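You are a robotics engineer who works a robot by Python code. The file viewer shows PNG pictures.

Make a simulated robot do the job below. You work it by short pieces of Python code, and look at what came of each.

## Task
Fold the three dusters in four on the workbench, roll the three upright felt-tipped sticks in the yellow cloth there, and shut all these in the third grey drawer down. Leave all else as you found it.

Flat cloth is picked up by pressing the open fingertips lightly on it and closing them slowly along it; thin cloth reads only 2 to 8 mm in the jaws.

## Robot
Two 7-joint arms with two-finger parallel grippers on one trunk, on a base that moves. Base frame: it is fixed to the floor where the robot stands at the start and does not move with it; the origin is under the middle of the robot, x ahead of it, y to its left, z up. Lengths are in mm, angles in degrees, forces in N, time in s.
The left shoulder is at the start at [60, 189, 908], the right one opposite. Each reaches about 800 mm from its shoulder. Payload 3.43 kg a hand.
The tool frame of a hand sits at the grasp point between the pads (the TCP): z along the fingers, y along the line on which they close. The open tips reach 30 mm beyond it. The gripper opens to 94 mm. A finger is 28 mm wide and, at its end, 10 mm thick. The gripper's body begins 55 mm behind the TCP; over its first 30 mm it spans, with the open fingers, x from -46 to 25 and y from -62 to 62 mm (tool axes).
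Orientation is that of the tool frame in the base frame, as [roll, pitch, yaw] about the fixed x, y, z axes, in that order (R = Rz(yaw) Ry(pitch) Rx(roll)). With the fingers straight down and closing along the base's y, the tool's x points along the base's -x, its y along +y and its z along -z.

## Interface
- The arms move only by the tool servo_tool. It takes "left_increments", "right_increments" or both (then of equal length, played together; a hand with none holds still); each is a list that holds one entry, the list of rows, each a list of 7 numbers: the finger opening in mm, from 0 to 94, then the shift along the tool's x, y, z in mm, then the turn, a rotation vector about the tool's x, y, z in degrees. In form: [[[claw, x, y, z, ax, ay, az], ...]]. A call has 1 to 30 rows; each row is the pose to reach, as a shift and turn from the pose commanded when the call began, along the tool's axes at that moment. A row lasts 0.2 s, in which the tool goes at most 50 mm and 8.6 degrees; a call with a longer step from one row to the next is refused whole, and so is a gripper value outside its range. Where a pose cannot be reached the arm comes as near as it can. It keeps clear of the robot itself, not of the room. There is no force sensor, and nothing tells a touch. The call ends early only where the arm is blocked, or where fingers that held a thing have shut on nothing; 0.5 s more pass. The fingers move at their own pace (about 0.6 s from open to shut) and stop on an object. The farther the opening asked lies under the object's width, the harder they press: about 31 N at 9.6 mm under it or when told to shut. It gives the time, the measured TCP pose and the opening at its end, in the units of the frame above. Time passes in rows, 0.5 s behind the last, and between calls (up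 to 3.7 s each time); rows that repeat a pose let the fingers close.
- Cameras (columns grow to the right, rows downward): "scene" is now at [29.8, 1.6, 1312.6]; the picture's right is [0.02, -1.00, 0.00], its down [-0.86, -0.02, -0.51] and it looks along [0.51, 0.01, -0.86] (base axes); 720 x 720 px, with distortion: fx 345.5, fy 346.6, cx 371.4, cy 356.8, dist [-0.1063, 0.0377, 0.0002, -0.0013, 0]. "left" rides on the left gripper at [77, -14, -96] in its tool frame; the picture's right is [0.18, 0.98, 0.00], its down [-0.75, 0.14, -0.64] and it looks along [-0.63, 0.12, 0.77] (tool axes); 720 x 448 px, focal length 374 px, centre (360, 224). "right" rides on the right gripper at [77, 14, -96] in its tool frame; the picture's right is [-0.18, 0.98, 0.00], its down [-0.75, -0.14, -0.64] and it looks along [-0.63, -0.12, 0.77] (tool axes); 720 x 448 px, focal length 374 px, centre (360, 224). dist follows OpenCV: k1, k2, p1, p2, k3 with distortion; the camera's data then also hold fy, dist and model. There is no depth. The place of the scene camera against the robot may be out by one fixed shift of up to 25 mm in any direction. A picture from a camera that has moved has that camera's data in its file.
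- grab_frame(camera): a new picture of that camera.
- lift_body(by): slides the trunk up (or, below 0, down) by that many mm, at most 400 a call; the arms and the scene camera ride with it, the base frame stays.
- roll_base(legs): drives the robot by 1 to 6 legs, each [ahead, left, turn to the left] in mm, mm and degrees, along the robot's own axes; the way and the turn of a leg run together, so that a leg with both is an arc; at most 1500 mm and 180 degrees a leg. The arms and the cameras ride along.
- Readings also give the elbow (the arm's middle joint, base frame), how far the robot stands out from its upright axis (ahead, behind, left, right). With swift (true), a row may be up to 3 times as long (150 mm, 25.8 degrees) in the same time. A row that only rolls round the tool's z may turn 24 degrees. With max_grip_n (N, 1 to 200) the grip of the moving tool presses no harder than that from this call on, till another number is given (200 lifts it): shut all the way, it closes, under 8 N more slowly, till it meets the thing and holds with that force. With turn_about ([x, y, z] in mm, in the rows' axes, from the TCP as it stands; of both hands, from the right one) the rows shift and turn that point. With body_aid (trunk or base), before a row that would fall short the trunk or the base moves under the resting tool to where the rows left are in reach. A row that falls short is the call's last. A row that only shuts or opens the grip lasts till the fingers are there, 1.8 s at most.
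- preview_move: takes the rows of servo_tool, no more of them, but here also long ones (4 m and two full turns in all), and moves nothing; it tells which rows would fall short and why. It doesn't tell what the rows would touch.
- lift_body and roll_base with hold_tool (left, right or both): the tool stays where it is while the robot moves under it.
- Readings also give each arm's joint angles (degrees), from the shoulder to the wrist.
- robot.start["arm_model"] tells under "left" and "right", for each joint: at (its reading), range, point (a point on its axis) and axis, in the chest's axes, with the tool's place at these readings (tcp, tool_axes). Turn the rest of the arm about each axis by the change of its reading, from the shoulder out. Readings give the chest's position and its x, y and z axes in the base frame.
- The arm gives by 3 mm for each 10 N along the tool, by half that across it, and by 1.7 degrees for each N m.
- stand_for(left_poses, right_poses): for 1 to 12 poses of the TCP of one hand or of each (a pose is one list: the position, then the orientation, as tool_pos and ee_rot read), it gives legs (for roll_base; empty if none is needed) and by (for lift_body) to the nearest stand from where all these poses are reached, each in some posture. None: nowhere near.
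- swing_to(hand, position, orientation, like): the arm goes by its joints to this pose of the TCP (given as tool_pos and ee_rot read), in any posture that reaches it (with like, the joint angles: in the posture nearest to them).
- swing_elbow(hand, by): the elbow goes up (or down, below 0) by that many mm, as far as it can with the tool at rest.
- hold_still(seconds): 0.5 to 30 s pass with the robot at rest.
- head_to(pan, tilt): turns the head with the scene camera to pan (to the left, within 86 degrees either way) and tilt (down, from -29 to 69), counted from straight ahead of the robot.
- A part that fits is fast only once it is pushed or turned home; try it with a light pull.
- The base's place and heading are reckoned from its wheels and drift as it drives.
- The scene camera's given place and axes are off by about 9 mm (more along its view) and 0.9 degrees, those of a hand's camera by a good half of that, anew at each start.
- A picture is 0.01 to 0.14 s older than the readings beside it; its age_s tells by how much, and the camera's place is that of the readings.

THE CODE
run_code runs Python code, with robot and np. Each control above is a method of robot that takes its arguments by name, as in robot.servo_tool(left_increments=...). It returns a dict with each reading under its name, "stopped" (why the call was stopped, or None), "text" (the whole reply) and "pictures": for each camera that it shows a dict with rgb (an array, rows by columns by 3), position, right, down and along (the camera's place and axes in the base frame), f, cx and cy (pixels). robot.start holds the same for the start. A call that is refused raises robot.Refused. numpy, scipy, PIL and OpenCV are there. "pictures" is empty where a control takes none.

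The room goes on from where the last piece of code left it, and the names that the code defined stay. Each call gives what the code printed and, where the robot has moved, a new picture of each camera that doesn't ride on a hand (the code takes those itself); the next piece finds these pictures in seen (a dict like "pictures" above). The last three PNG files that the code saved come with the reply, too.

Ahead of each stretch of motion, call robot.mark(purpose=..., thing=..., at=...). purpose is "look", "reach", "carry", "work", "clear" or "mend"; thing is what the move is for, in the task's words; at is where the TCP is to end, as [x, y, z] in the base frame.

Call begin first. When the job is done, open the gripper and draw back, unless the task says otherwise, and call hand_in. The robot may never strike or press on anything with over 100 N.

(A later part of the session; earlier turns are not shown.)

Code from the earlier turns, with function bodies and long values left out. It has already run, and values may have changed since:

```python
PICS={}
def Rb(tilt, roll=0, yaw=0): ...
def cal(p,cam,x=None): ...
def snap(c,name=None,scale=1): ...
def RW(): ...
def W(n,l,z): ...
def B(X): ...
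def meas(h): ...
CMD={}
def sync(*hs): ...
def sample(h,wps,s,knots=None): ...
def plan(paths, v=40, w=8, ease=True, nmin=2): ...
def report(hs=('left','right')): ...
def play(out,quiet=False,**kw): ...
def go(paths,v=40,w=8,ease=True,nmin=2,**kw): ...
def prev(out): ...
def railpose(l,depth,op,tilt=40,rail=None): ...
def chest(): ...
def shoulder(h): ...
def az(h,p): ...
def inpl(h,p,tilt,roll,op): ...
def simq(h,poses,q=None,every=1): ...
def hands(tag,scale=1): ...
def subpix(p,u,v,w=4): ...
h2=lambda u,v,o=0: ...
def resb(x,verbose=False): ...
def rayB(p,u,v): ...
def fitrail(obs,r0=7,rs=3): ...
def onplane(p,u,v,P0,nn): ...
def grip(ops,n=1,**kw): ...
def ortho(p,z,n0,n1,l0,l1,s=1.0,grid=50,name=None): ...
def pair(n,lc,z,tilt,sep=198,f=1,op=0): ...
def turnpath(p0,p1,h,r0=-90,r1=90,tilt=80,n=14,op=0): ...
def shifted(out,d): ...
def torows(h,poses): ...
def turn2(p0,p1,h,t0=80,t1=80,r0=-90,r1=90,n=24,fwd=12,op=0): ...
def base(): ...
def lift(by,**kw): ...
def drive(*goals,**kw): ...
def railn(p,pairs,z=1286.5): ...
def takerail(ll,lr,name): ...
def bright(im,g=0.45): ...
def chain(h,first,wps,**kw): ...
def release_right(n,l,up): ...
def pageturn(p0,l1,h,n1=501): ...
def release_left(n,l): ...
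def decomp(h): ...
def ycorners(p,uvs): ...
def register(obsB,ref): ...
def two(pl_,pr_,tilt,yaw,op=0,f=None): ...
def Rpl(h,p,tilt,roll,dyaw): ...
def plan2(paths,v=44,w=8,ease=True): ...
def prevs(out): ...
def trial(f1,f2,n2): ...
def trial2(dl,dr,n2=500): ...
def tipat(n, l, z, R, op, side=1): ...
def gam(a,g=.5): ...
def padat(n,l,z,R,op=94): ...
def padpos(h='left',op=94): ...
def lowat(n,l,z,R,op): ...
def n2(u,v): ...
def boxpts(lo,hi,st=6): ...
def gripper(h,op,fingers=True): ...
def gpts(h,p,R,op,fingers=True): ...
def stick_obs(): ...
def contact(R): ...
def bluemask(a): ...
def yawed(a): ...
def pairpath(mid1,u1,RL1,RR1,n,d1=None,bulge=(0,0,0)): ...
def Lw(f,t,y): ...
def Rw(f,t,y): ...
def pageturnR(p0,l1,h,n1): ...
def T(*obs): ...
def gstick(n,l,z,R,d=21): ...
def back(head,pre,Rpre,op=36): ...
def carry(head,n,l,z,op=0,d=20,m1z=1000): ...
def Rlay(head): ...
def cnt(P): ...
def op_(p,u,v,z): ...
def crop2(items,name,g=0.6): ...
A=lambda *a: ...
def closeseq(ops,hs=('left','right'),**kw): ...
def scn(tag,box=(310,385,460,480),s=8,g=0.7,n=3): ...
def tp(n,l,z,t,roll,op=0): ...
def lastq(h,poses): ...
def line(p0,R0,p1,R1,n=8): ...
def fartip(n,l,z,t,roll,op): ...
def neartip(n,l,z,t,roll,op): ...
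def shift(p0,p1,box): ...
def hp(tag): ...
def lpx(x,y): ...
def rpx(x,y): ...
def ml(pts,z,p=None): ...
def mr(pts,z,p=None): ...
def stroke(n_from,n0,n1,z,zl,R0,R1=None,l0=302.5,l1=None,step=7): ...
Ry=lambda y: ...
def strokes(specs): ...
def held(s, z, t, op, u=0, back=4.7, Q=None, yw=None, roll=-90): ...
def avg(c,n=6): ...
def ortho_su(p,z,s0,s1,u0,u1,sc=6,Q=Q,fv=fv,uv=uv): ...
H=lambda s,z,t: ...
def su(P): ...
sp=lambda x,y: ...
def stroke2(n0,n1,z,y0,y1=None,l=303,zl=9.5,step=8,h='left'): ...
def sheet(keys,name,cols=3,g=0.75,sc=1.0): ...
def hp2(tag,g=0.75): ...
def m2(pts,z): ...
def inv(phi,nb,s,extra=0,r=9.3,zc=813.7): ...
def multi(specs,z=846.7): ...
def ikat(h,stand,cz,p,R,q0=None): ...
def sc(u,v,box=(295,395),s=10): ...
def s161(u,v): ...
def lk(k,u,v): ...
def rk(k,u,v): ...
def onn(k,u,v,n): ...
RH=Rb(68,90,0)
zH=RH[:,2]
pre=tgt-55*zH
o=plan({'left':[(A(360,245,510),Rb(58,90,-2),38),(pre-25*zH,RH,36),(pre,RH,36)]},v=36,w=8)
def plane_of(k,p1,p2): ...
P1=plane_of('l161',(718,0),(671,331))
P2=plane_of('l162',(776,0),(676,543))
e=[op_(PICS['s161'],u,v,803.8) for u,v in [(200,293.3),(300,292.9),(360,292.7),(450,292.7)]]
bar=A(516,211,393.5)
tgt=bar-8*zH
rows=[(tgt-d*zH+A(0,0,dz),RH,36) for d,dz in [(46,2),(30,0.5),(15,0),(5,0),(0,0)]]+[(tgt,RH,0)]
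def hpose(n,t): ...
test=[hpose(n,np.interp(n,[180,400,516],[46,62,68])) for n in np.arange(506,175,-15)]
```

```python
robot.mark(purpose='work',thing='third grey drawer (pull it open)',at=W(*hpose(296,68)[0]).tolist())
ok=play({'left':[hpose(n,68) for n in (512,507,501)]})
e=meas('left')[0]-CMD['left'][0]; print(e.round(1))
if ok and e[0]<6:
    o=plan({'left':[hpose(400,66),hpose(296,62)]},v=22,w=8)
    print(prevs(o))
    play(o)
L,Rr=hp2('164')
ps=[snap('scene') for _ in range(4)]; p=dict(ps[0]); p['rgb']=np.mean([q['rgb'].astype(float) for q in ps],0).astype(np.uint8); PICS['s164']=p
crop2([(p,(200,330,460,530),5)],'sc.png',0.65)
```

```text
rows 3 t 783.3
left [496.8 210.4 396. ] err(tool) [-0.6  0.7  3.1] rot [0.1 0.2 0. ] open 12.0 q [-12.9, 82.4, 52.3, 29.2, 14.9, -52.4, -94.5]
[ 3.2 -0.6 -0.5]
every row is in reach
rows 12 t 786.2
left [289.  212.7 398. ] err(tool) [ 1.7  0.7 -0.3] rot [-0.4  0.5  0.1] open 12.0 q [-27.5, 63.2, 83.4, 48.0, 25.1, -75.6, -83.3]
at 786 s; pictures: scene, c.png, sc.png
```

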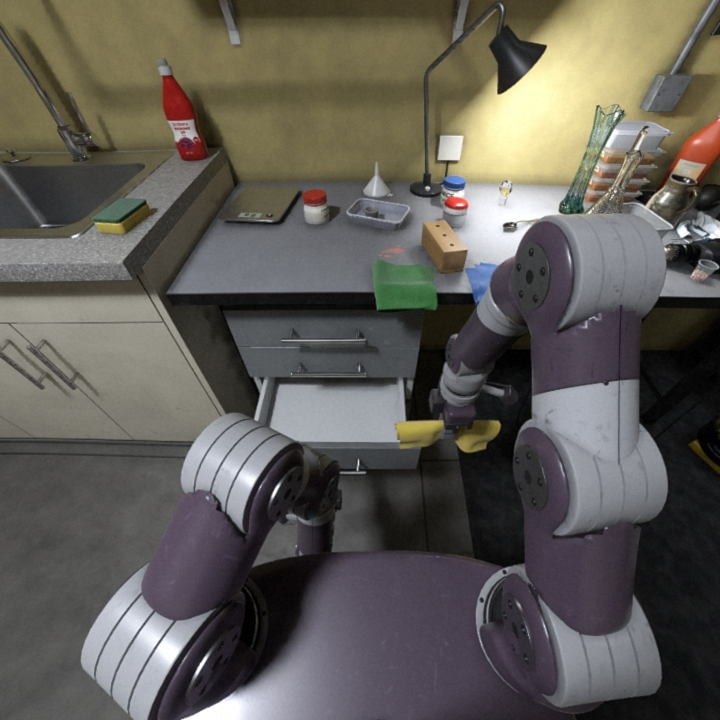

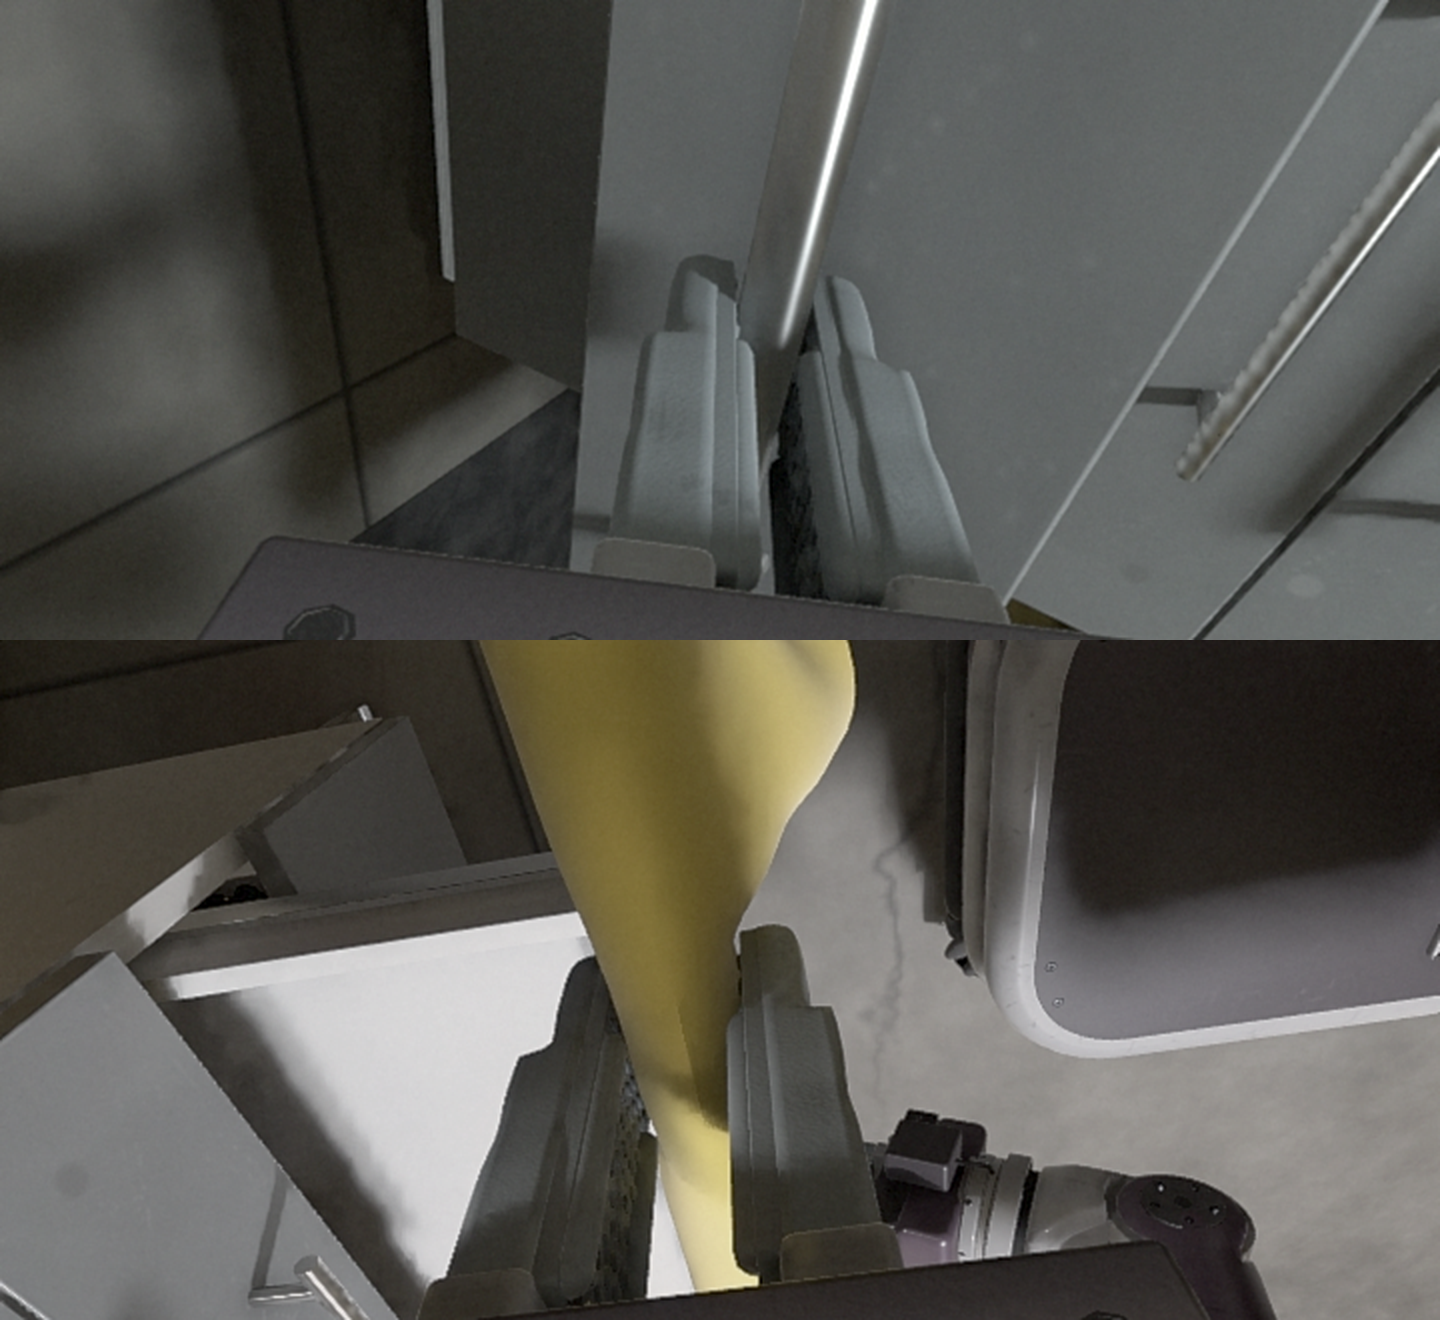

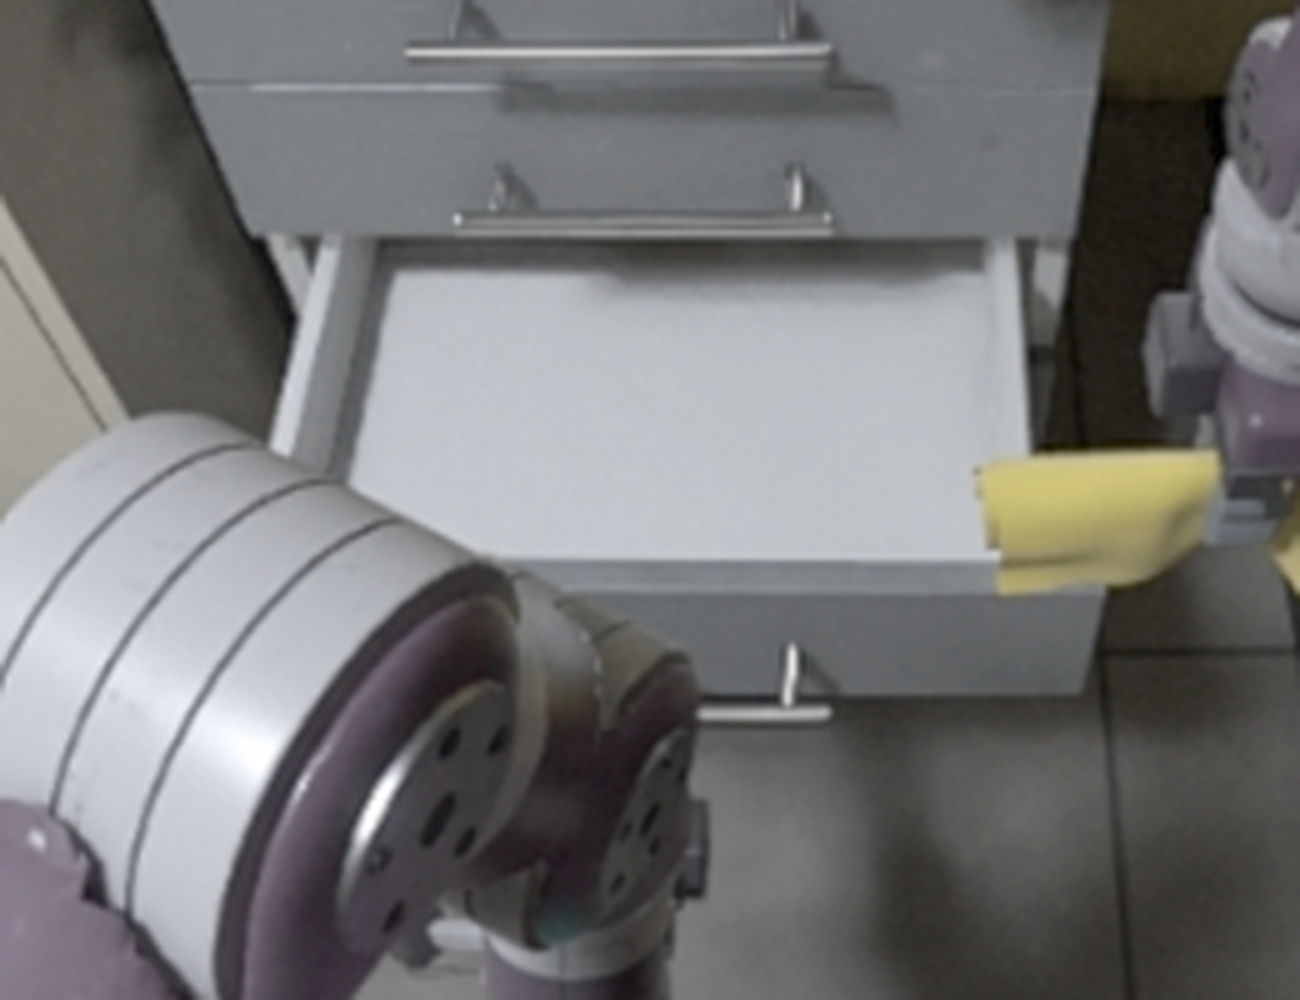

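```python
def hpose(n,t,op=0): R=Rb(t,90,0); return (A(n,211+(516-n)*0.009,393.5)-8*R[:,2],R,op)
o=plan({'left':[hpose(245,56),hpose(186,48)]},v=14,w=8)
print(prevs(o))
robot.mark(purpose='work',thing='third grey drawer (pull it open)',at=W(*hpose(186,48)[0]).tolist())
play(o,max_grip_n=12)
L,Rr=hp2('165')
ps=[snap('scene') for _ in range(4)]; p=dict(ps[0]); p['rgb']=np.mean([q['rgb'].astype(float) for q in ps],0).astype(np.uint8); PICS['s165']=p
crop2([(p,(200,350,460,550),5)],'sc.png',0.65)
```

```text
every row is in reach
rows 10 t 789.4
left [180.4 214.2 401.7] err(tool) [ 0.2  2.4 -1.6] rot [-0.9  0.3  0.2] open 12.0 q [-48.3, 76.8, 50.4, 96.7, 34.5, -82.8, -59.1]
at 790 s; pictures: scene, c.png, sc.png
```

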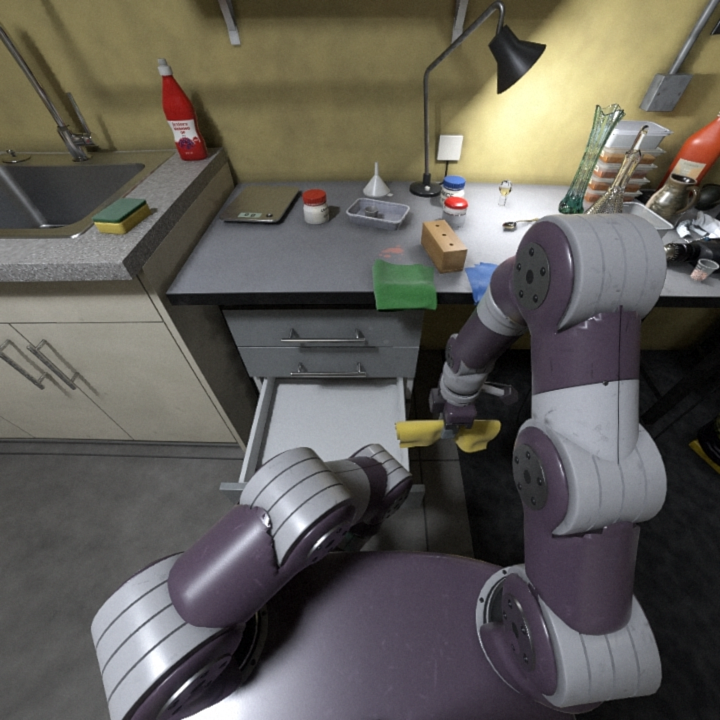

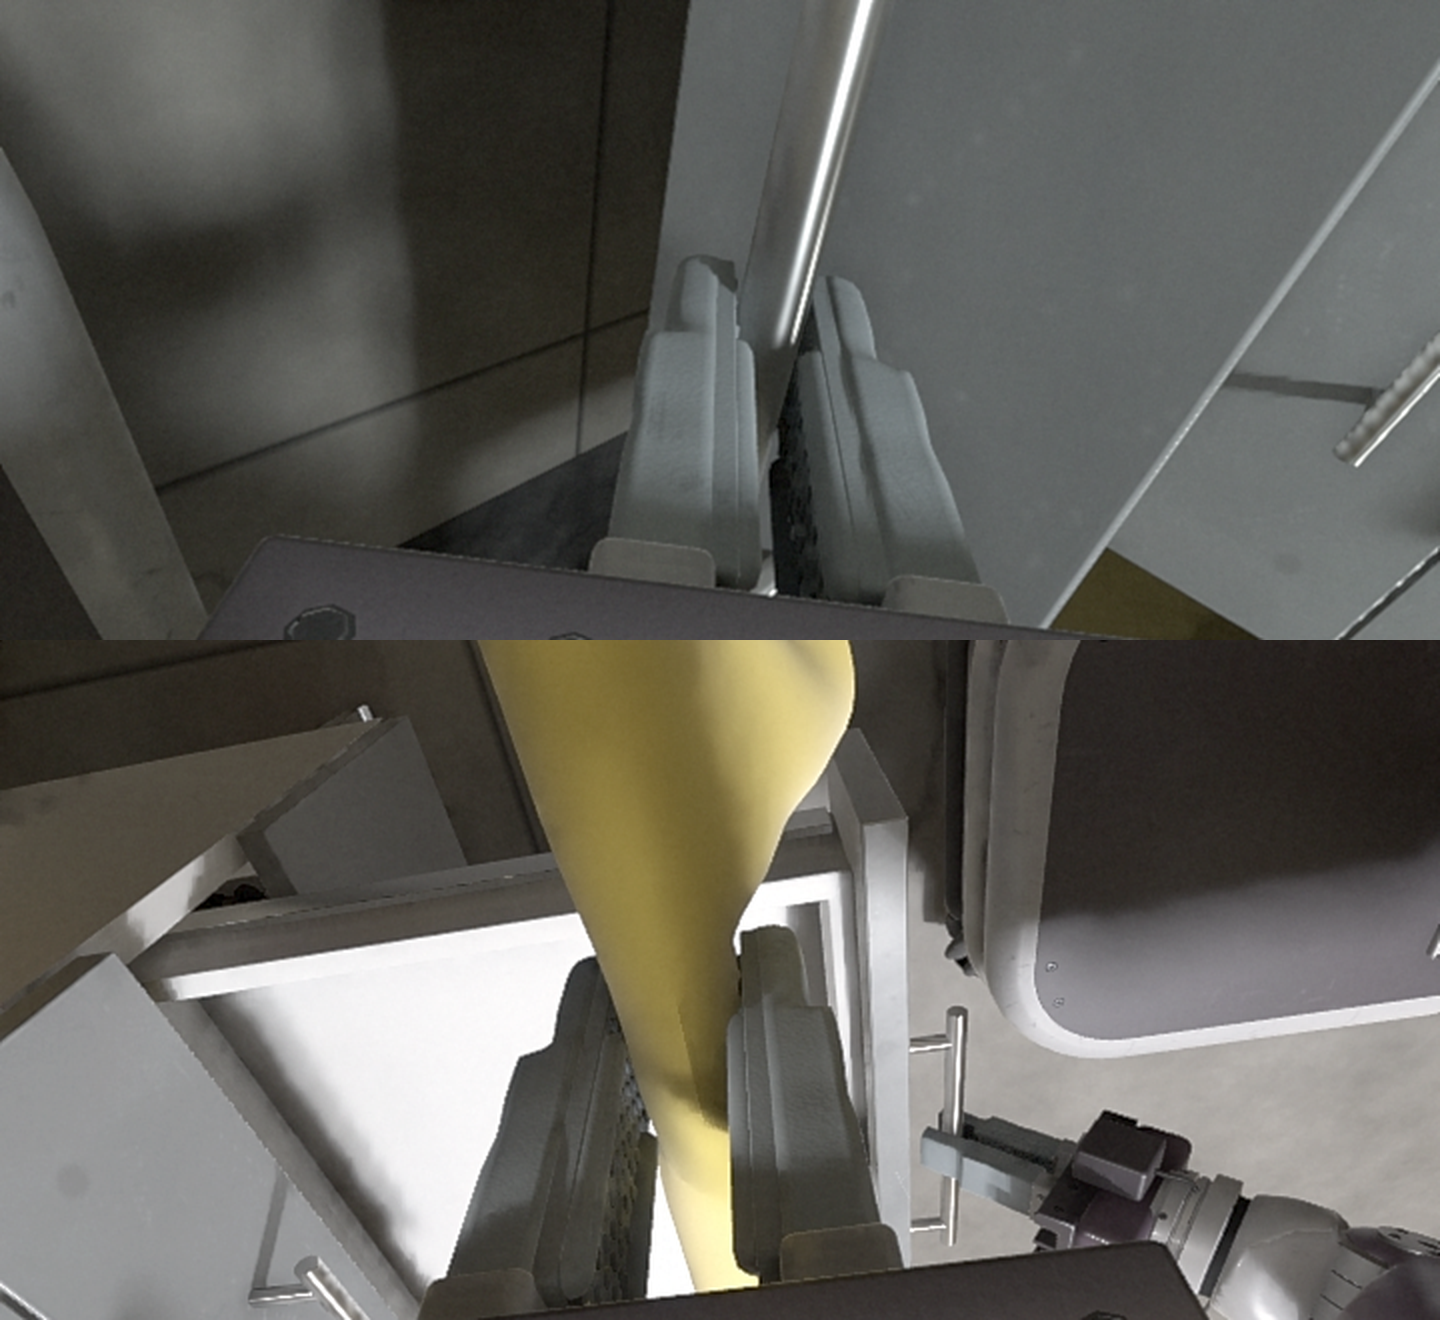

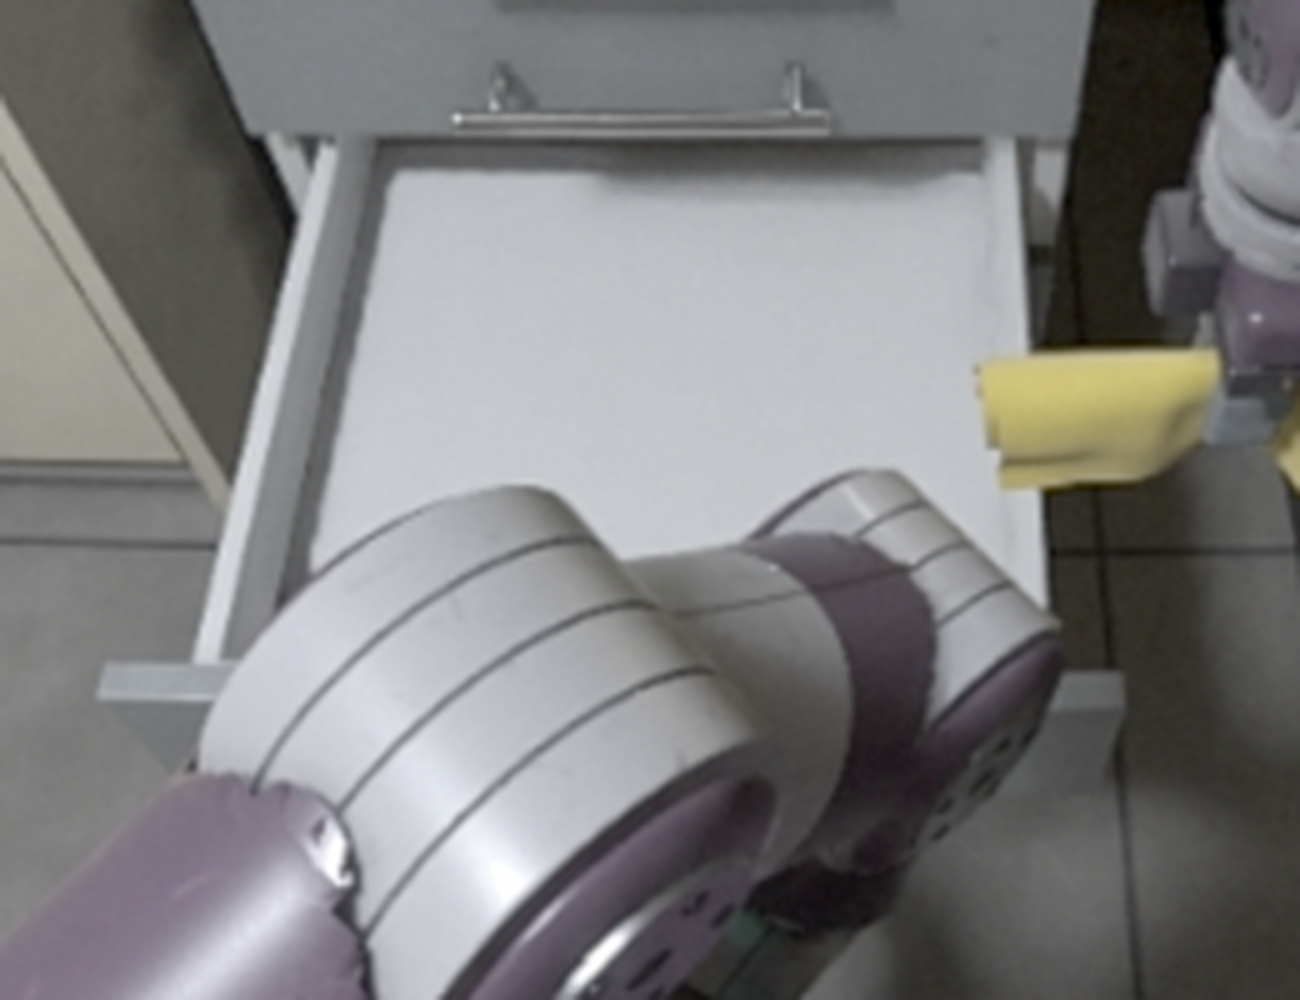

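```python
def s165(u,v): return ('s165',200+u/5-0.4,350+v/5-0.4)
def plane2(o1,o2):
    q=PICS[o1[0]]; c=B(np.array(q['position'])); a=op_(q,*o1[1:],0.)-c; b=op_(q,*o2[1:],0.)-c
    nn=np.cross(a,b); nn/=np.linalg.norm(nn); return nn,nn@c
def isect(Pa,Pb,ax,val):
    idx=[i for i in range(3) if i!=ax]
    M=np.array([[P[0][i] for i in idx] for P in (Pa,Pb)]); b=np.array([P[1]-P[0][ax]*val for P in (Pa,Pb)])
    x=np.zeros(3); x[idx]=np.linalg.solve(M,b); x[ax]=val; return np.round(x,1)
print('panel top right front corner',T(s165(1124,707),rk('r165',906,820)),'back',T(s165(1121,672),rk('r165',862,823)))
print('right wall outer top',isect(plane2(s165(1016,140),s165(1046,600)),plane2(rk('r165',158,982),rk('r165',580,912)),0,450))
print('back floor line',isect(plane2(s165(380,147),s165(982,147)),plane2(rk('r165',187,1000),rk('r165',420,1285)),1,150))
for z in (345,355,365):
    print(z,'floor L',op_(PICS['s165'],*s165(378,147)[1:],z).round(),op_(PICS['s165'],*s165(283,590)[1:],z).round(),'R',op_(PICS['s165'],*s165(982,147)[1:],z).round(),op_(PICS['s165'],*s165(998,540)[1:],z).round(),
      'front junction',op_(PICS['r165'],*rk('r165',790,908)[1:],z).round(),'back',op_(PICS['r165'],*rk('r165',187,1000)[1:],z).round())
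for z in (410,420,430):
    print(z,'wall L',op_(PICS['s165'],*s165(320,145)[1:],z).round(),op_(PICS['s165'],*s165(193,660)[1:],z).round(),op_(PICS['s165'],*s165(222,660)[1:],z).round(),'R',op_(PICS['s165'],*s165(1016,140)[1:],z).round(),'inner front corner',op_(PICS['r165'],*rk('r165',820,903)[1:],z).round())
print('panel L',op_(PICS['s165'],*s165(97,698)[1:],459).round(),'R',op_(PICS['s165'],*s165(1124,707)[1:],459).round())
crop2([(Rr,(40,80,500,340),3)],'c.png',1.3)
```

```text
panel top right front corner (array([231. , -24.4, 457.1]), np.float64(1.7)) back (array([247.7, -25.2, 455.8]), np.float64(1.1))
right wall outer top [450.    2.6 433.3]
back floor line [604.9 150.  392.7]
345 floor L [643. 414. 345.] [335. 414. 345.] R [641.  14. 345.] [365.  18. 345.] front junction [278.  63. 345.] back [655.  59. 345.]
355 floor L [635. 410. 355.] [331. 410. 355.] R [633.  15. 355.] [361.  19. 355.] front junction [278.  58. 355.] back [645.  54. 355.]
365 floor L [627. 407. 365.] [326. 407. 365.] R [626.  16. 365.] [356.  20. 365.] front junction [278.  53. 365.] back [636.  49. 365.]
410 wall L [594. 427. 410.] [269. 429. 410.] [270. 415. 410.] R [596.  -1. 410.] inner front corner [264.  30. 410.]
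420 wall L [586. 423. 420.] [265. 426. 420.] [266. 411. 420.] R [589.  -0. 420.] inner front corner [265.  24. 420.]
430 wall L [579. 420. 430.] [262. 422. 430.] [262. 407. 430.] R [581.   1. 430.] inner front corner [266.  19. 430.]
panel L [231. 452. 459.] R [229. -25. 459.]
at 790 s; pictures: c.png
```

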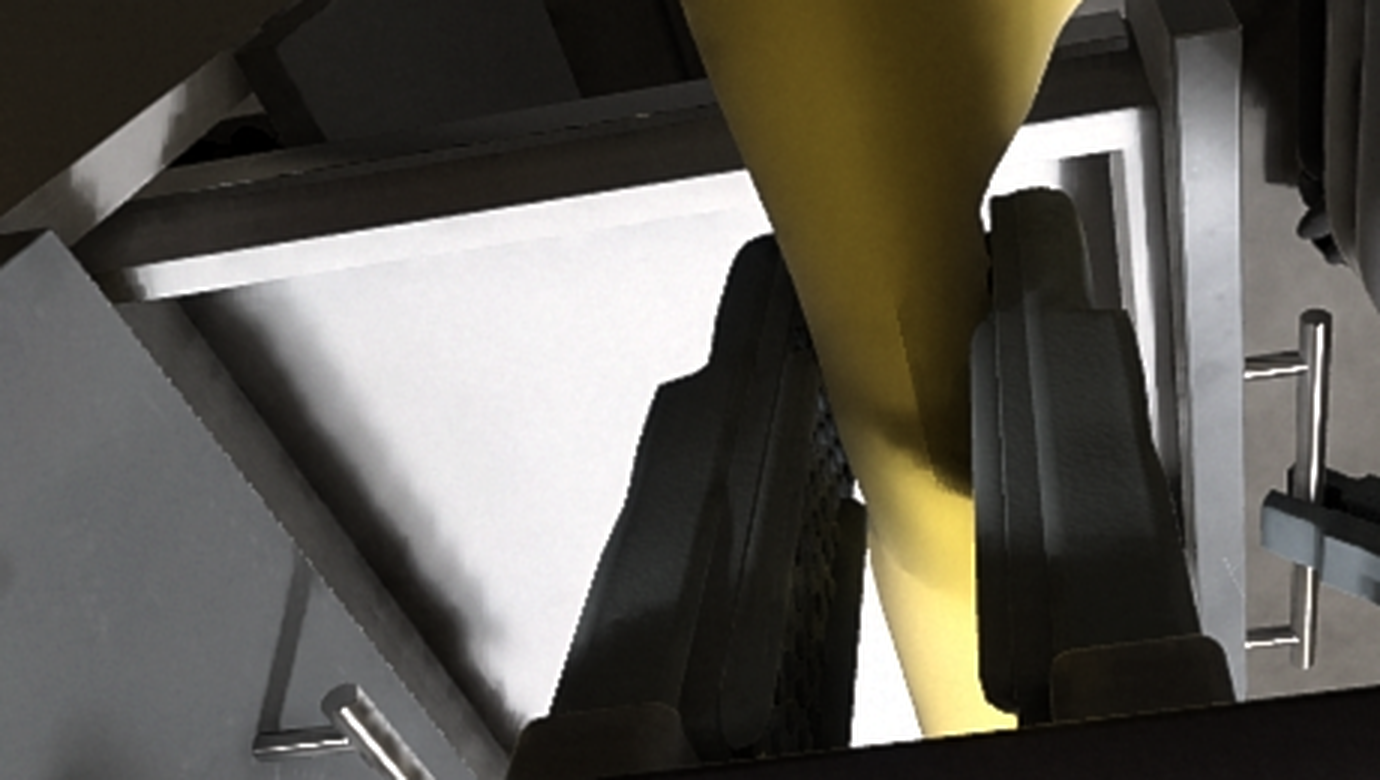

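```python
def boxes():
    return {'panel':((230,-28,335),(249,453,459)),'fwall':((248,2,345),(265,422,433)),'rwall':((248,2,345),(640,18,433)),'lwall':((248,406,345),(640,422,433)),
            'floor':((248,2,345),(640,422,362)),'upper':((555,-30,461),(600,453,764)),'h2':((509,105,518),(556,313,532)),'h1':((509,105,650),(556,313,666)),
            'h3':((180,108,387),(192,316,400)),'bench':((511,-900,764),(1100,545,804))}
def clear(P,skip=()):
    out={}
    for k,(a,b) in boxes().items():
        if k in skip: continue
        d=np.maximum(np.maximum(np.array(a)-P,P-np.array(b)),0); out[k]=np.linalg.norm(d,axis=1).min()
    k=min(out,key=out.get); return k,round(out[k])
p0,R0=CMD['left'][0].copy(),CMD['left'][1]
z0=R0[:,2]
wp=[(p0-38*z0,R0,34),(A(150,240,490),Rb(42,90,0),40),(A(230,330,535),Rb(40,90,0),50),(A(345,385,520),Rb(40,90,0),50)]
CMD['left'][2]=34
o=plan({'left':wp},v=28,w=8)
o['left']=[(p0,R0,34)]+o['left']
CMD['left'][2]=0
simq('left',o['left'],every=3); print(prevs(o)); print([clear(gpts('left',*a)) for a in o['left']])
```

```text
left 0 [180. 214. 399.] [-47  77  50  96  33 -82 -60] 0.0
left 3 [151. 217. 441.] [-58  69  53 106  38 -81 -49] 0.0
left 6 [154. 253. 502.] [-29  56  55 123  19 -92 -67] 0.0
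left 9 [207. 311. 532.] [ 12  46  46 130  -8 -82 -98] 0.0
left 12 [268. 354. 534.] [  21   44   35  125  -15  -64 -100] 0.0
left 15 [335. 382. 523.] [ 21  49  28 115 -18 -51 -95] 0.0
left 16 [345. 385. 520.] [ 21  50  27 113 -18 -49 -95] 0.0
left hand would fall short: row 2, 3, 4, 5, 6, 7, 8, 9, 10, 11, 12, 13, 14 (row 2: the arm would meet the robot's body; short by 10.0 mm and 0.0 degrees; another posture of the arm reaches the last pose; with body_aid the robot looks for a place from which the rows are in reach)
[('h3', 8), ('h3', 6), ('h3', 11), ('h3', 21), ('panel', 39), ('panel', 47), ('panel', 53), ('panel', 54), ('panel', 50), ('panel', 41), ('panel', 32), ('panel', 30), ('panel', 32), ('panel', 44), ('lwall', 53), ('lwall', 46), ('lwall', 42)]
at 790 s; pictures: scene
```

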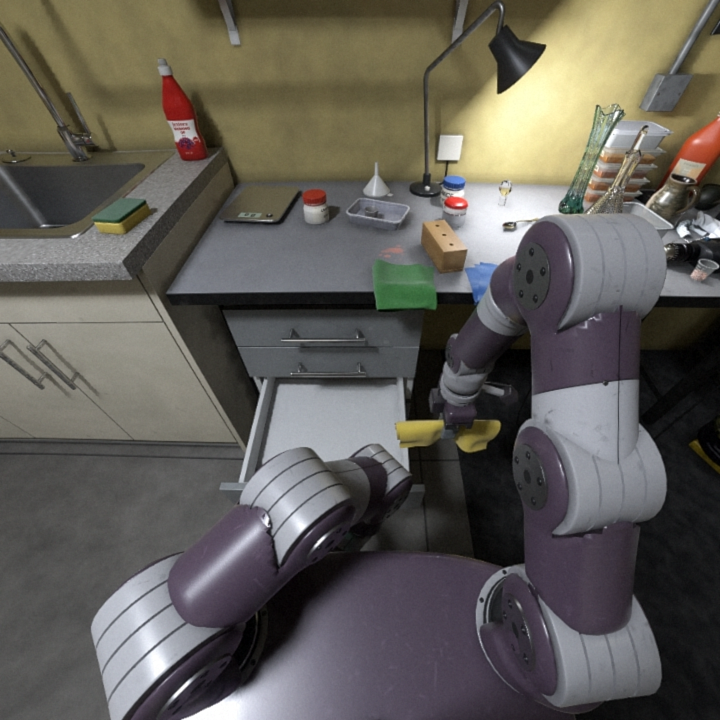

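```python
def offbar(t,d,op): R=Rb(t,90,0); return (A(186,214,394.5)-(8+d)*R[:,2],R,op)
wp=[offbar(36,6,32),offbar(24,30,32),(A(182,228,478),Rb(15,90,0),36),(A(255,290,515),Rb(20,90,0),44),(A(345,385,520),Rb(40,90,0),50)]
CMD['left'][2]=32
o=plan({'left':wp},v=28,w=7)
o['left']=[(p0,R0,32)]+o['left']
CMD['left'][2]=0
simq('left',o['left'],every=3); print(prevs(o)); print([clear(gpts('left',*a)) for a in o['left']])
```

```text
left 0 [180. 214. 399.] [-47  77  50  96  33 -82 -60] 0.0
left 3 [176. 214. 409.] [-35  67  47 106  19 -70 -67] 0.0
left 6 [179. 224. 471.] [-21  50  38 123   8 -47 -75] 0.0
left 9 [229. 267. 509.] [ -6  43  32 126   2 -39 -87] 0.0
left 12 [287. 321. 518.] [  8  43  30 121  -6 -41 -93] 0.0
left 15 [338. 377. 520.] [ 19  48  29 113 -17 -48 -94] 0.0
left 16 [345. 385. 520.] [ 21  49  29 112 -18 -49 -94] 0.0
every row is in reach
[('h3', 7), ('h3', 7), ('h3', 7), ('h3', 7), ('h3', 8), ('h3', 15), ('panel', 16), ('panel', 8), ('panel', 17), ('panel', 19), ('panel', 16), ('panel', 17), ('panel', 28), ('panel', 45), ('lwall', 53), ('lwall', 44), ('lwall', 42)]
at 790 s; pictures: scene
```

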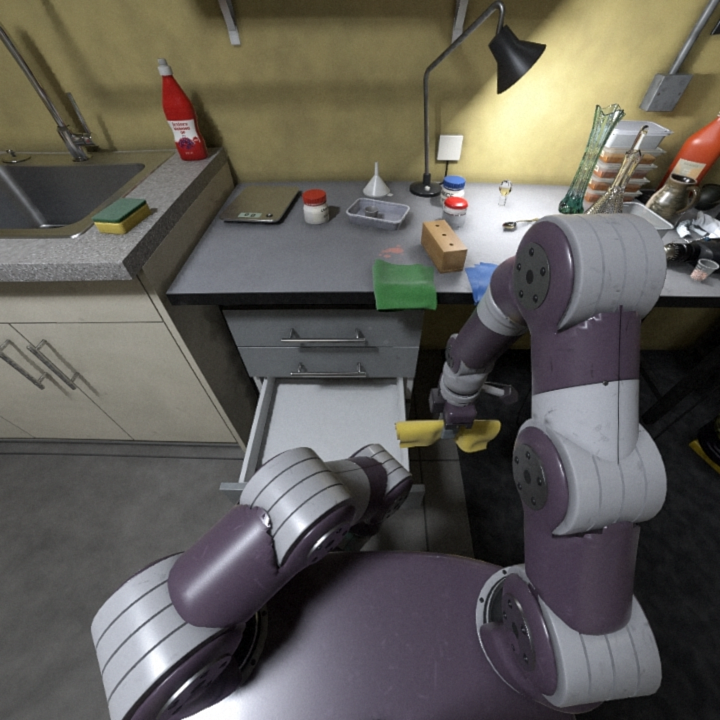

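```python
wp=[offbar(36,6,32),offbar(24,32,32),(A(178,226,492),Rb(13,90,0),36),(A(250,290,537),Rb(19,90,0),44),(A(345,388,535),Rb(40,90,0),50)]
CMD['left'][2]=32
o=plan({'left':wp},v=28,w=7)
o['left']=[(p0,R0,32)]+o['left']
CMD['left'][2]=0
pv=prevs(o); print(pv); cl=[clear(gpts('left',*a)) for a in o['left']]; print(cl)
if 'every row' in str(pv) or pv is None:
    robot.mark(purpose='clear',thing='third grey drawer handle',at=W(345,388,535).tolist())
    play(o,max_grip_n=200)
L,Rr=hp2('166')
ps=[snap('scene') for _ in range(4)]; p=dict(ps[0]); p['rgb']=np.mean([q['rgb'].astype(float) for q in ps],0).astype(np.uint8); PICS['s166']=p
crop2([(p,(200,350,460,550),5)],'sc.png',0.65)
```

```text
every row is in reach
[('h3', 7), ('h3', 7), ('h3', 7), ('h3', 7), ('h3', 8), ('h3', 16), ('panel', 21), ('panel', 21), ('panel', 29), ('panel', 41), ('panel', 41), ('panel', 39), ('panel', 38), ('panel', 42), ('panel', 55), ('lwall', 65), ('lwall', 58), ('lwall', 57)]
rows 18 t 794.2
left [344.3 388.4 534.9] err(tool) [ 0.4 -0.6 -0.4] rot [-0.1  0.2 -0.1] open 50.8 q [21.6, 44.4, 30.2, 113.3, -18.8, -47.7, -94.1]
at 794 s; pictures: scene, c.png, sc.png
```

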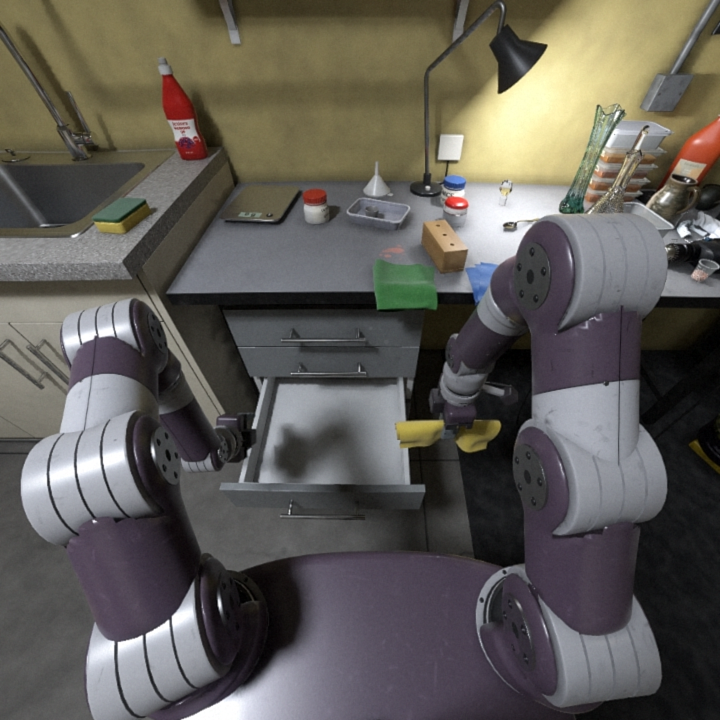

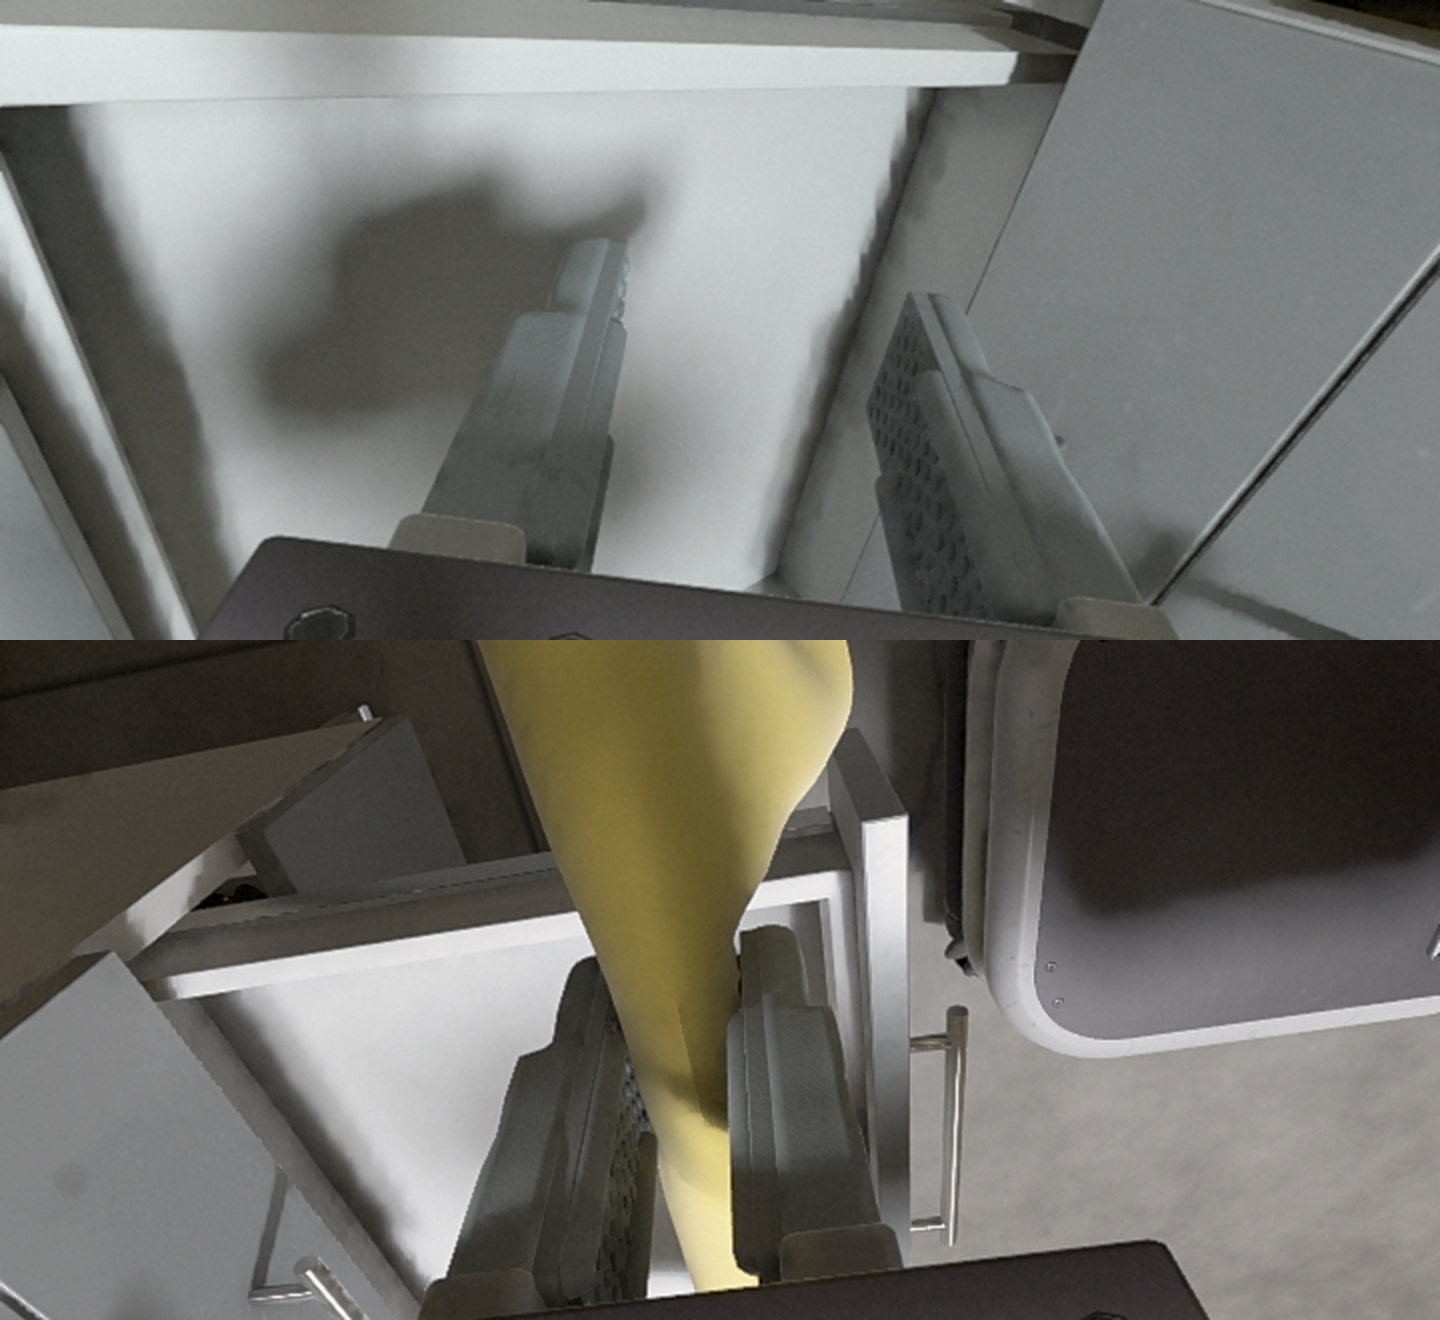

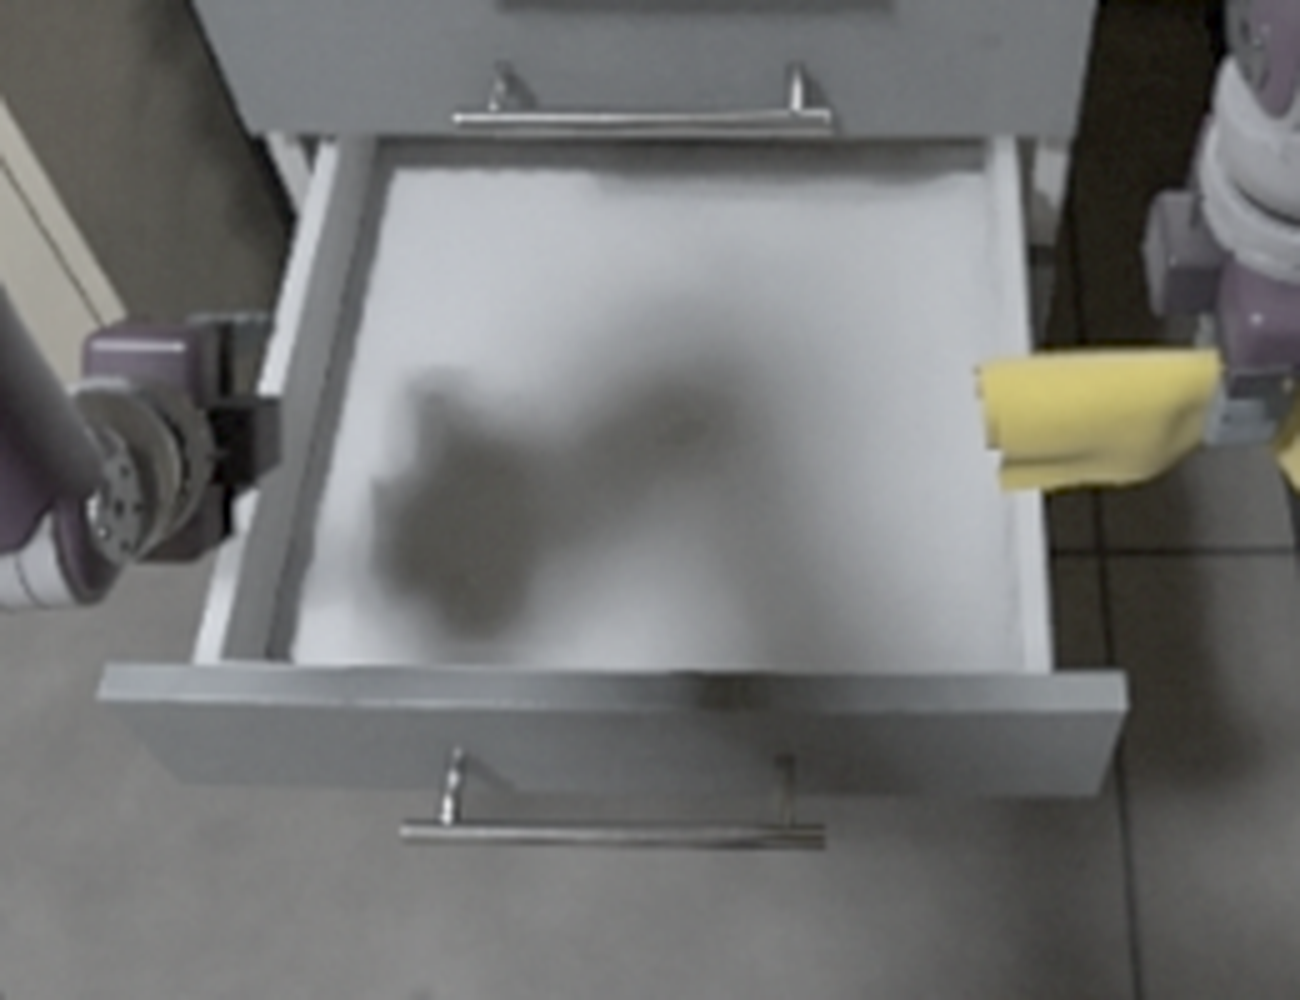

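```python
import inspect
report()
print(base(), chest())
print(scn('167'))
```

```text
left [344.3 388.4 534.9] err(tool) [ 0.4 -0.6 -0.4] rot [-0.1  0.2 -0.1] open 50.8 q [21.6, 44.4, 30.2, 113.3, -18.8, -47.7, -94.1]
right [303.4 -58.9 640.2] err(tool) [-0.3  0.2  0.5] rot [0. 0. 0.] open 21.2 q [-5.1, 39.3, -9.2, 128.6, -0.7, 21.0, -84.4]
[-103.7   98.1    0.8] (array([-97.5,  97.5, 842.8]), array([[ 1., -0.,  0.],
       [ 0.,  1.,  0.],
       [-0., -0.,  1.]]))
{'position': array([ -14.9,  124.8, 1247.2]), 'right': array([-0.4, -0.9,  0. ]), 'down': array([-0.7,  0.3, -0.7]), 'along': array([ 0.6, -0.2, -0.8]), 'f': 345.5, 'cx': 371.4, 'cy': 356.8, 'fy': 346.6, 'dist': array([-0.1,  0. ,  0. , -0. ,  0. ]), 'model': 'radial', 'age_s': 0.025, 'rgb': array([[[121, 112,  77],
        [122, 113,  76],
        [124, 114,  79],
        ...,
        [100, 101, 105],
        [ 90,  91,  94],
        [ 76,  77,  79]],

       [[121, 112,  77],
        [122, 113,  77],
        [122, 114,  77],
        ...,
        [ 95,  96,  99],
        [ 82,  83,  85],
        [ 64,  66,  66]],

       [[123, 113,  78],
        [123, 114,  78],
        [123, 114,  78],
        ...,
        [ 87,  87,  88],
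        [ 72,  73,  72],
        [ 57,  57,  55]],

       ...,

       [[ 79,  79,  78],
        [ 79,  79,  78],
        [ 80,  79,  78],
        ...,
        [ 23,  24,  24],
        [ 24,  24,  25],
        [ 23,  23,  23]],

       [[ 80,  79,  78],
        [ 80,  79,  78],
        [ 81,  80,  80],
        ...,
        [ 22,  23,  24],
        [ 21,  22,  23],
        [ 21,  21,  23]],

       [[ 79,  78,  77],
        [ 80,  80,  78],
        [ 80,  80,  79],
        ...,
        [ 21,  21,  22],
        [ 21,  22,  22],
        [ 21,  20,  23]]], shape=(720, 720, 3), dtype=uint8), 'raw': {'position': array([ -15.6,  123.8, 1266.5]), 'right': array([-0.3, -0.9,  0. ]), 'down': array([-0.7,  0.3, -0.7]), 'along': array([ 0.6, -0.2, -0.7])}, 'cam': 'scene', 'st': {'stopped': None, 'time': 794.2, 'left_tool_pos': [458.0, 256.9, 534.9], 'left_ee_rot': [139.9, -0.1, 69.7], 'left_opening': 50.8, 'left_joint angles': [21.6, 44.4, 30.2, 113.3, -18.8, -47.7, -94.1], 'left_elbow': [335.0, 302.9, 965.0], 'right_tool_pos': [263.1, -147.8, 640.2], 'right_ee_rot': [-179.9, -0.3, -109.9], 'right_opening': 21.2, 'right_joint angles': [-5.1, 39.3, -9.2, 128.6, -0.7, 21.0, -84.4], 'right_elbow': [136.2, -112.7, 1085.9], 'trunk travel left (down, up)': [-415.0, 575.0], 'robot x, y, heading': [-63.3, 141.9, -19.7], 'stands out': [490.0, 260.0, 390.0, 260.0], 'chest position': [-57.7, 139.1, 842.8], 'chest axes': [[0.9391, -0.3436, -0.0018], [0.3436, 0.9391, -0.0005], [0.0018, -0.0002, 1.0]], 'head pan, tilt': [-0.1, 48.0], "left joints allow a turn about the tool's z of": [80.0, -260.0], "right joints allow a turn about the tool's z of": [250.0, -90.0]}}
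at 794 s; pictures: sc.png
```

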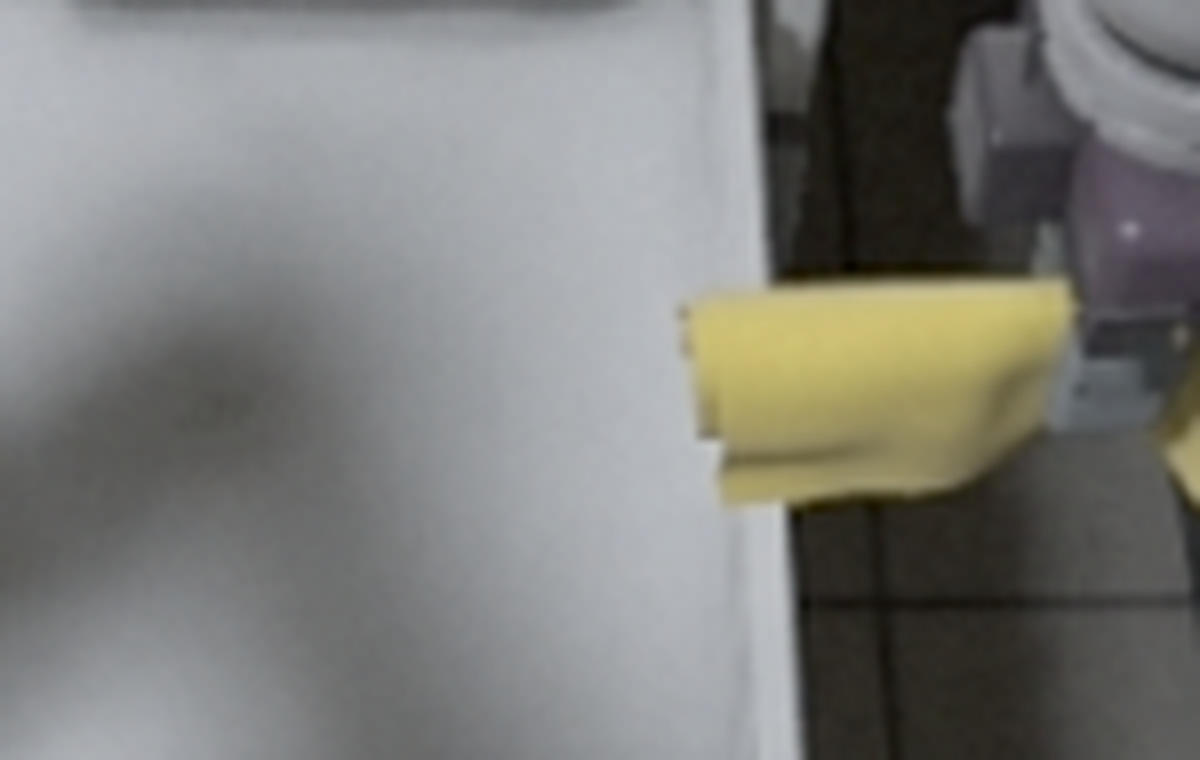

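```python
_=scn('167',box=(150,150,620,620),s=2)
L,Rr=hp2('167')
```

```text
at 794 s; pictures: sc.png, c.png
```

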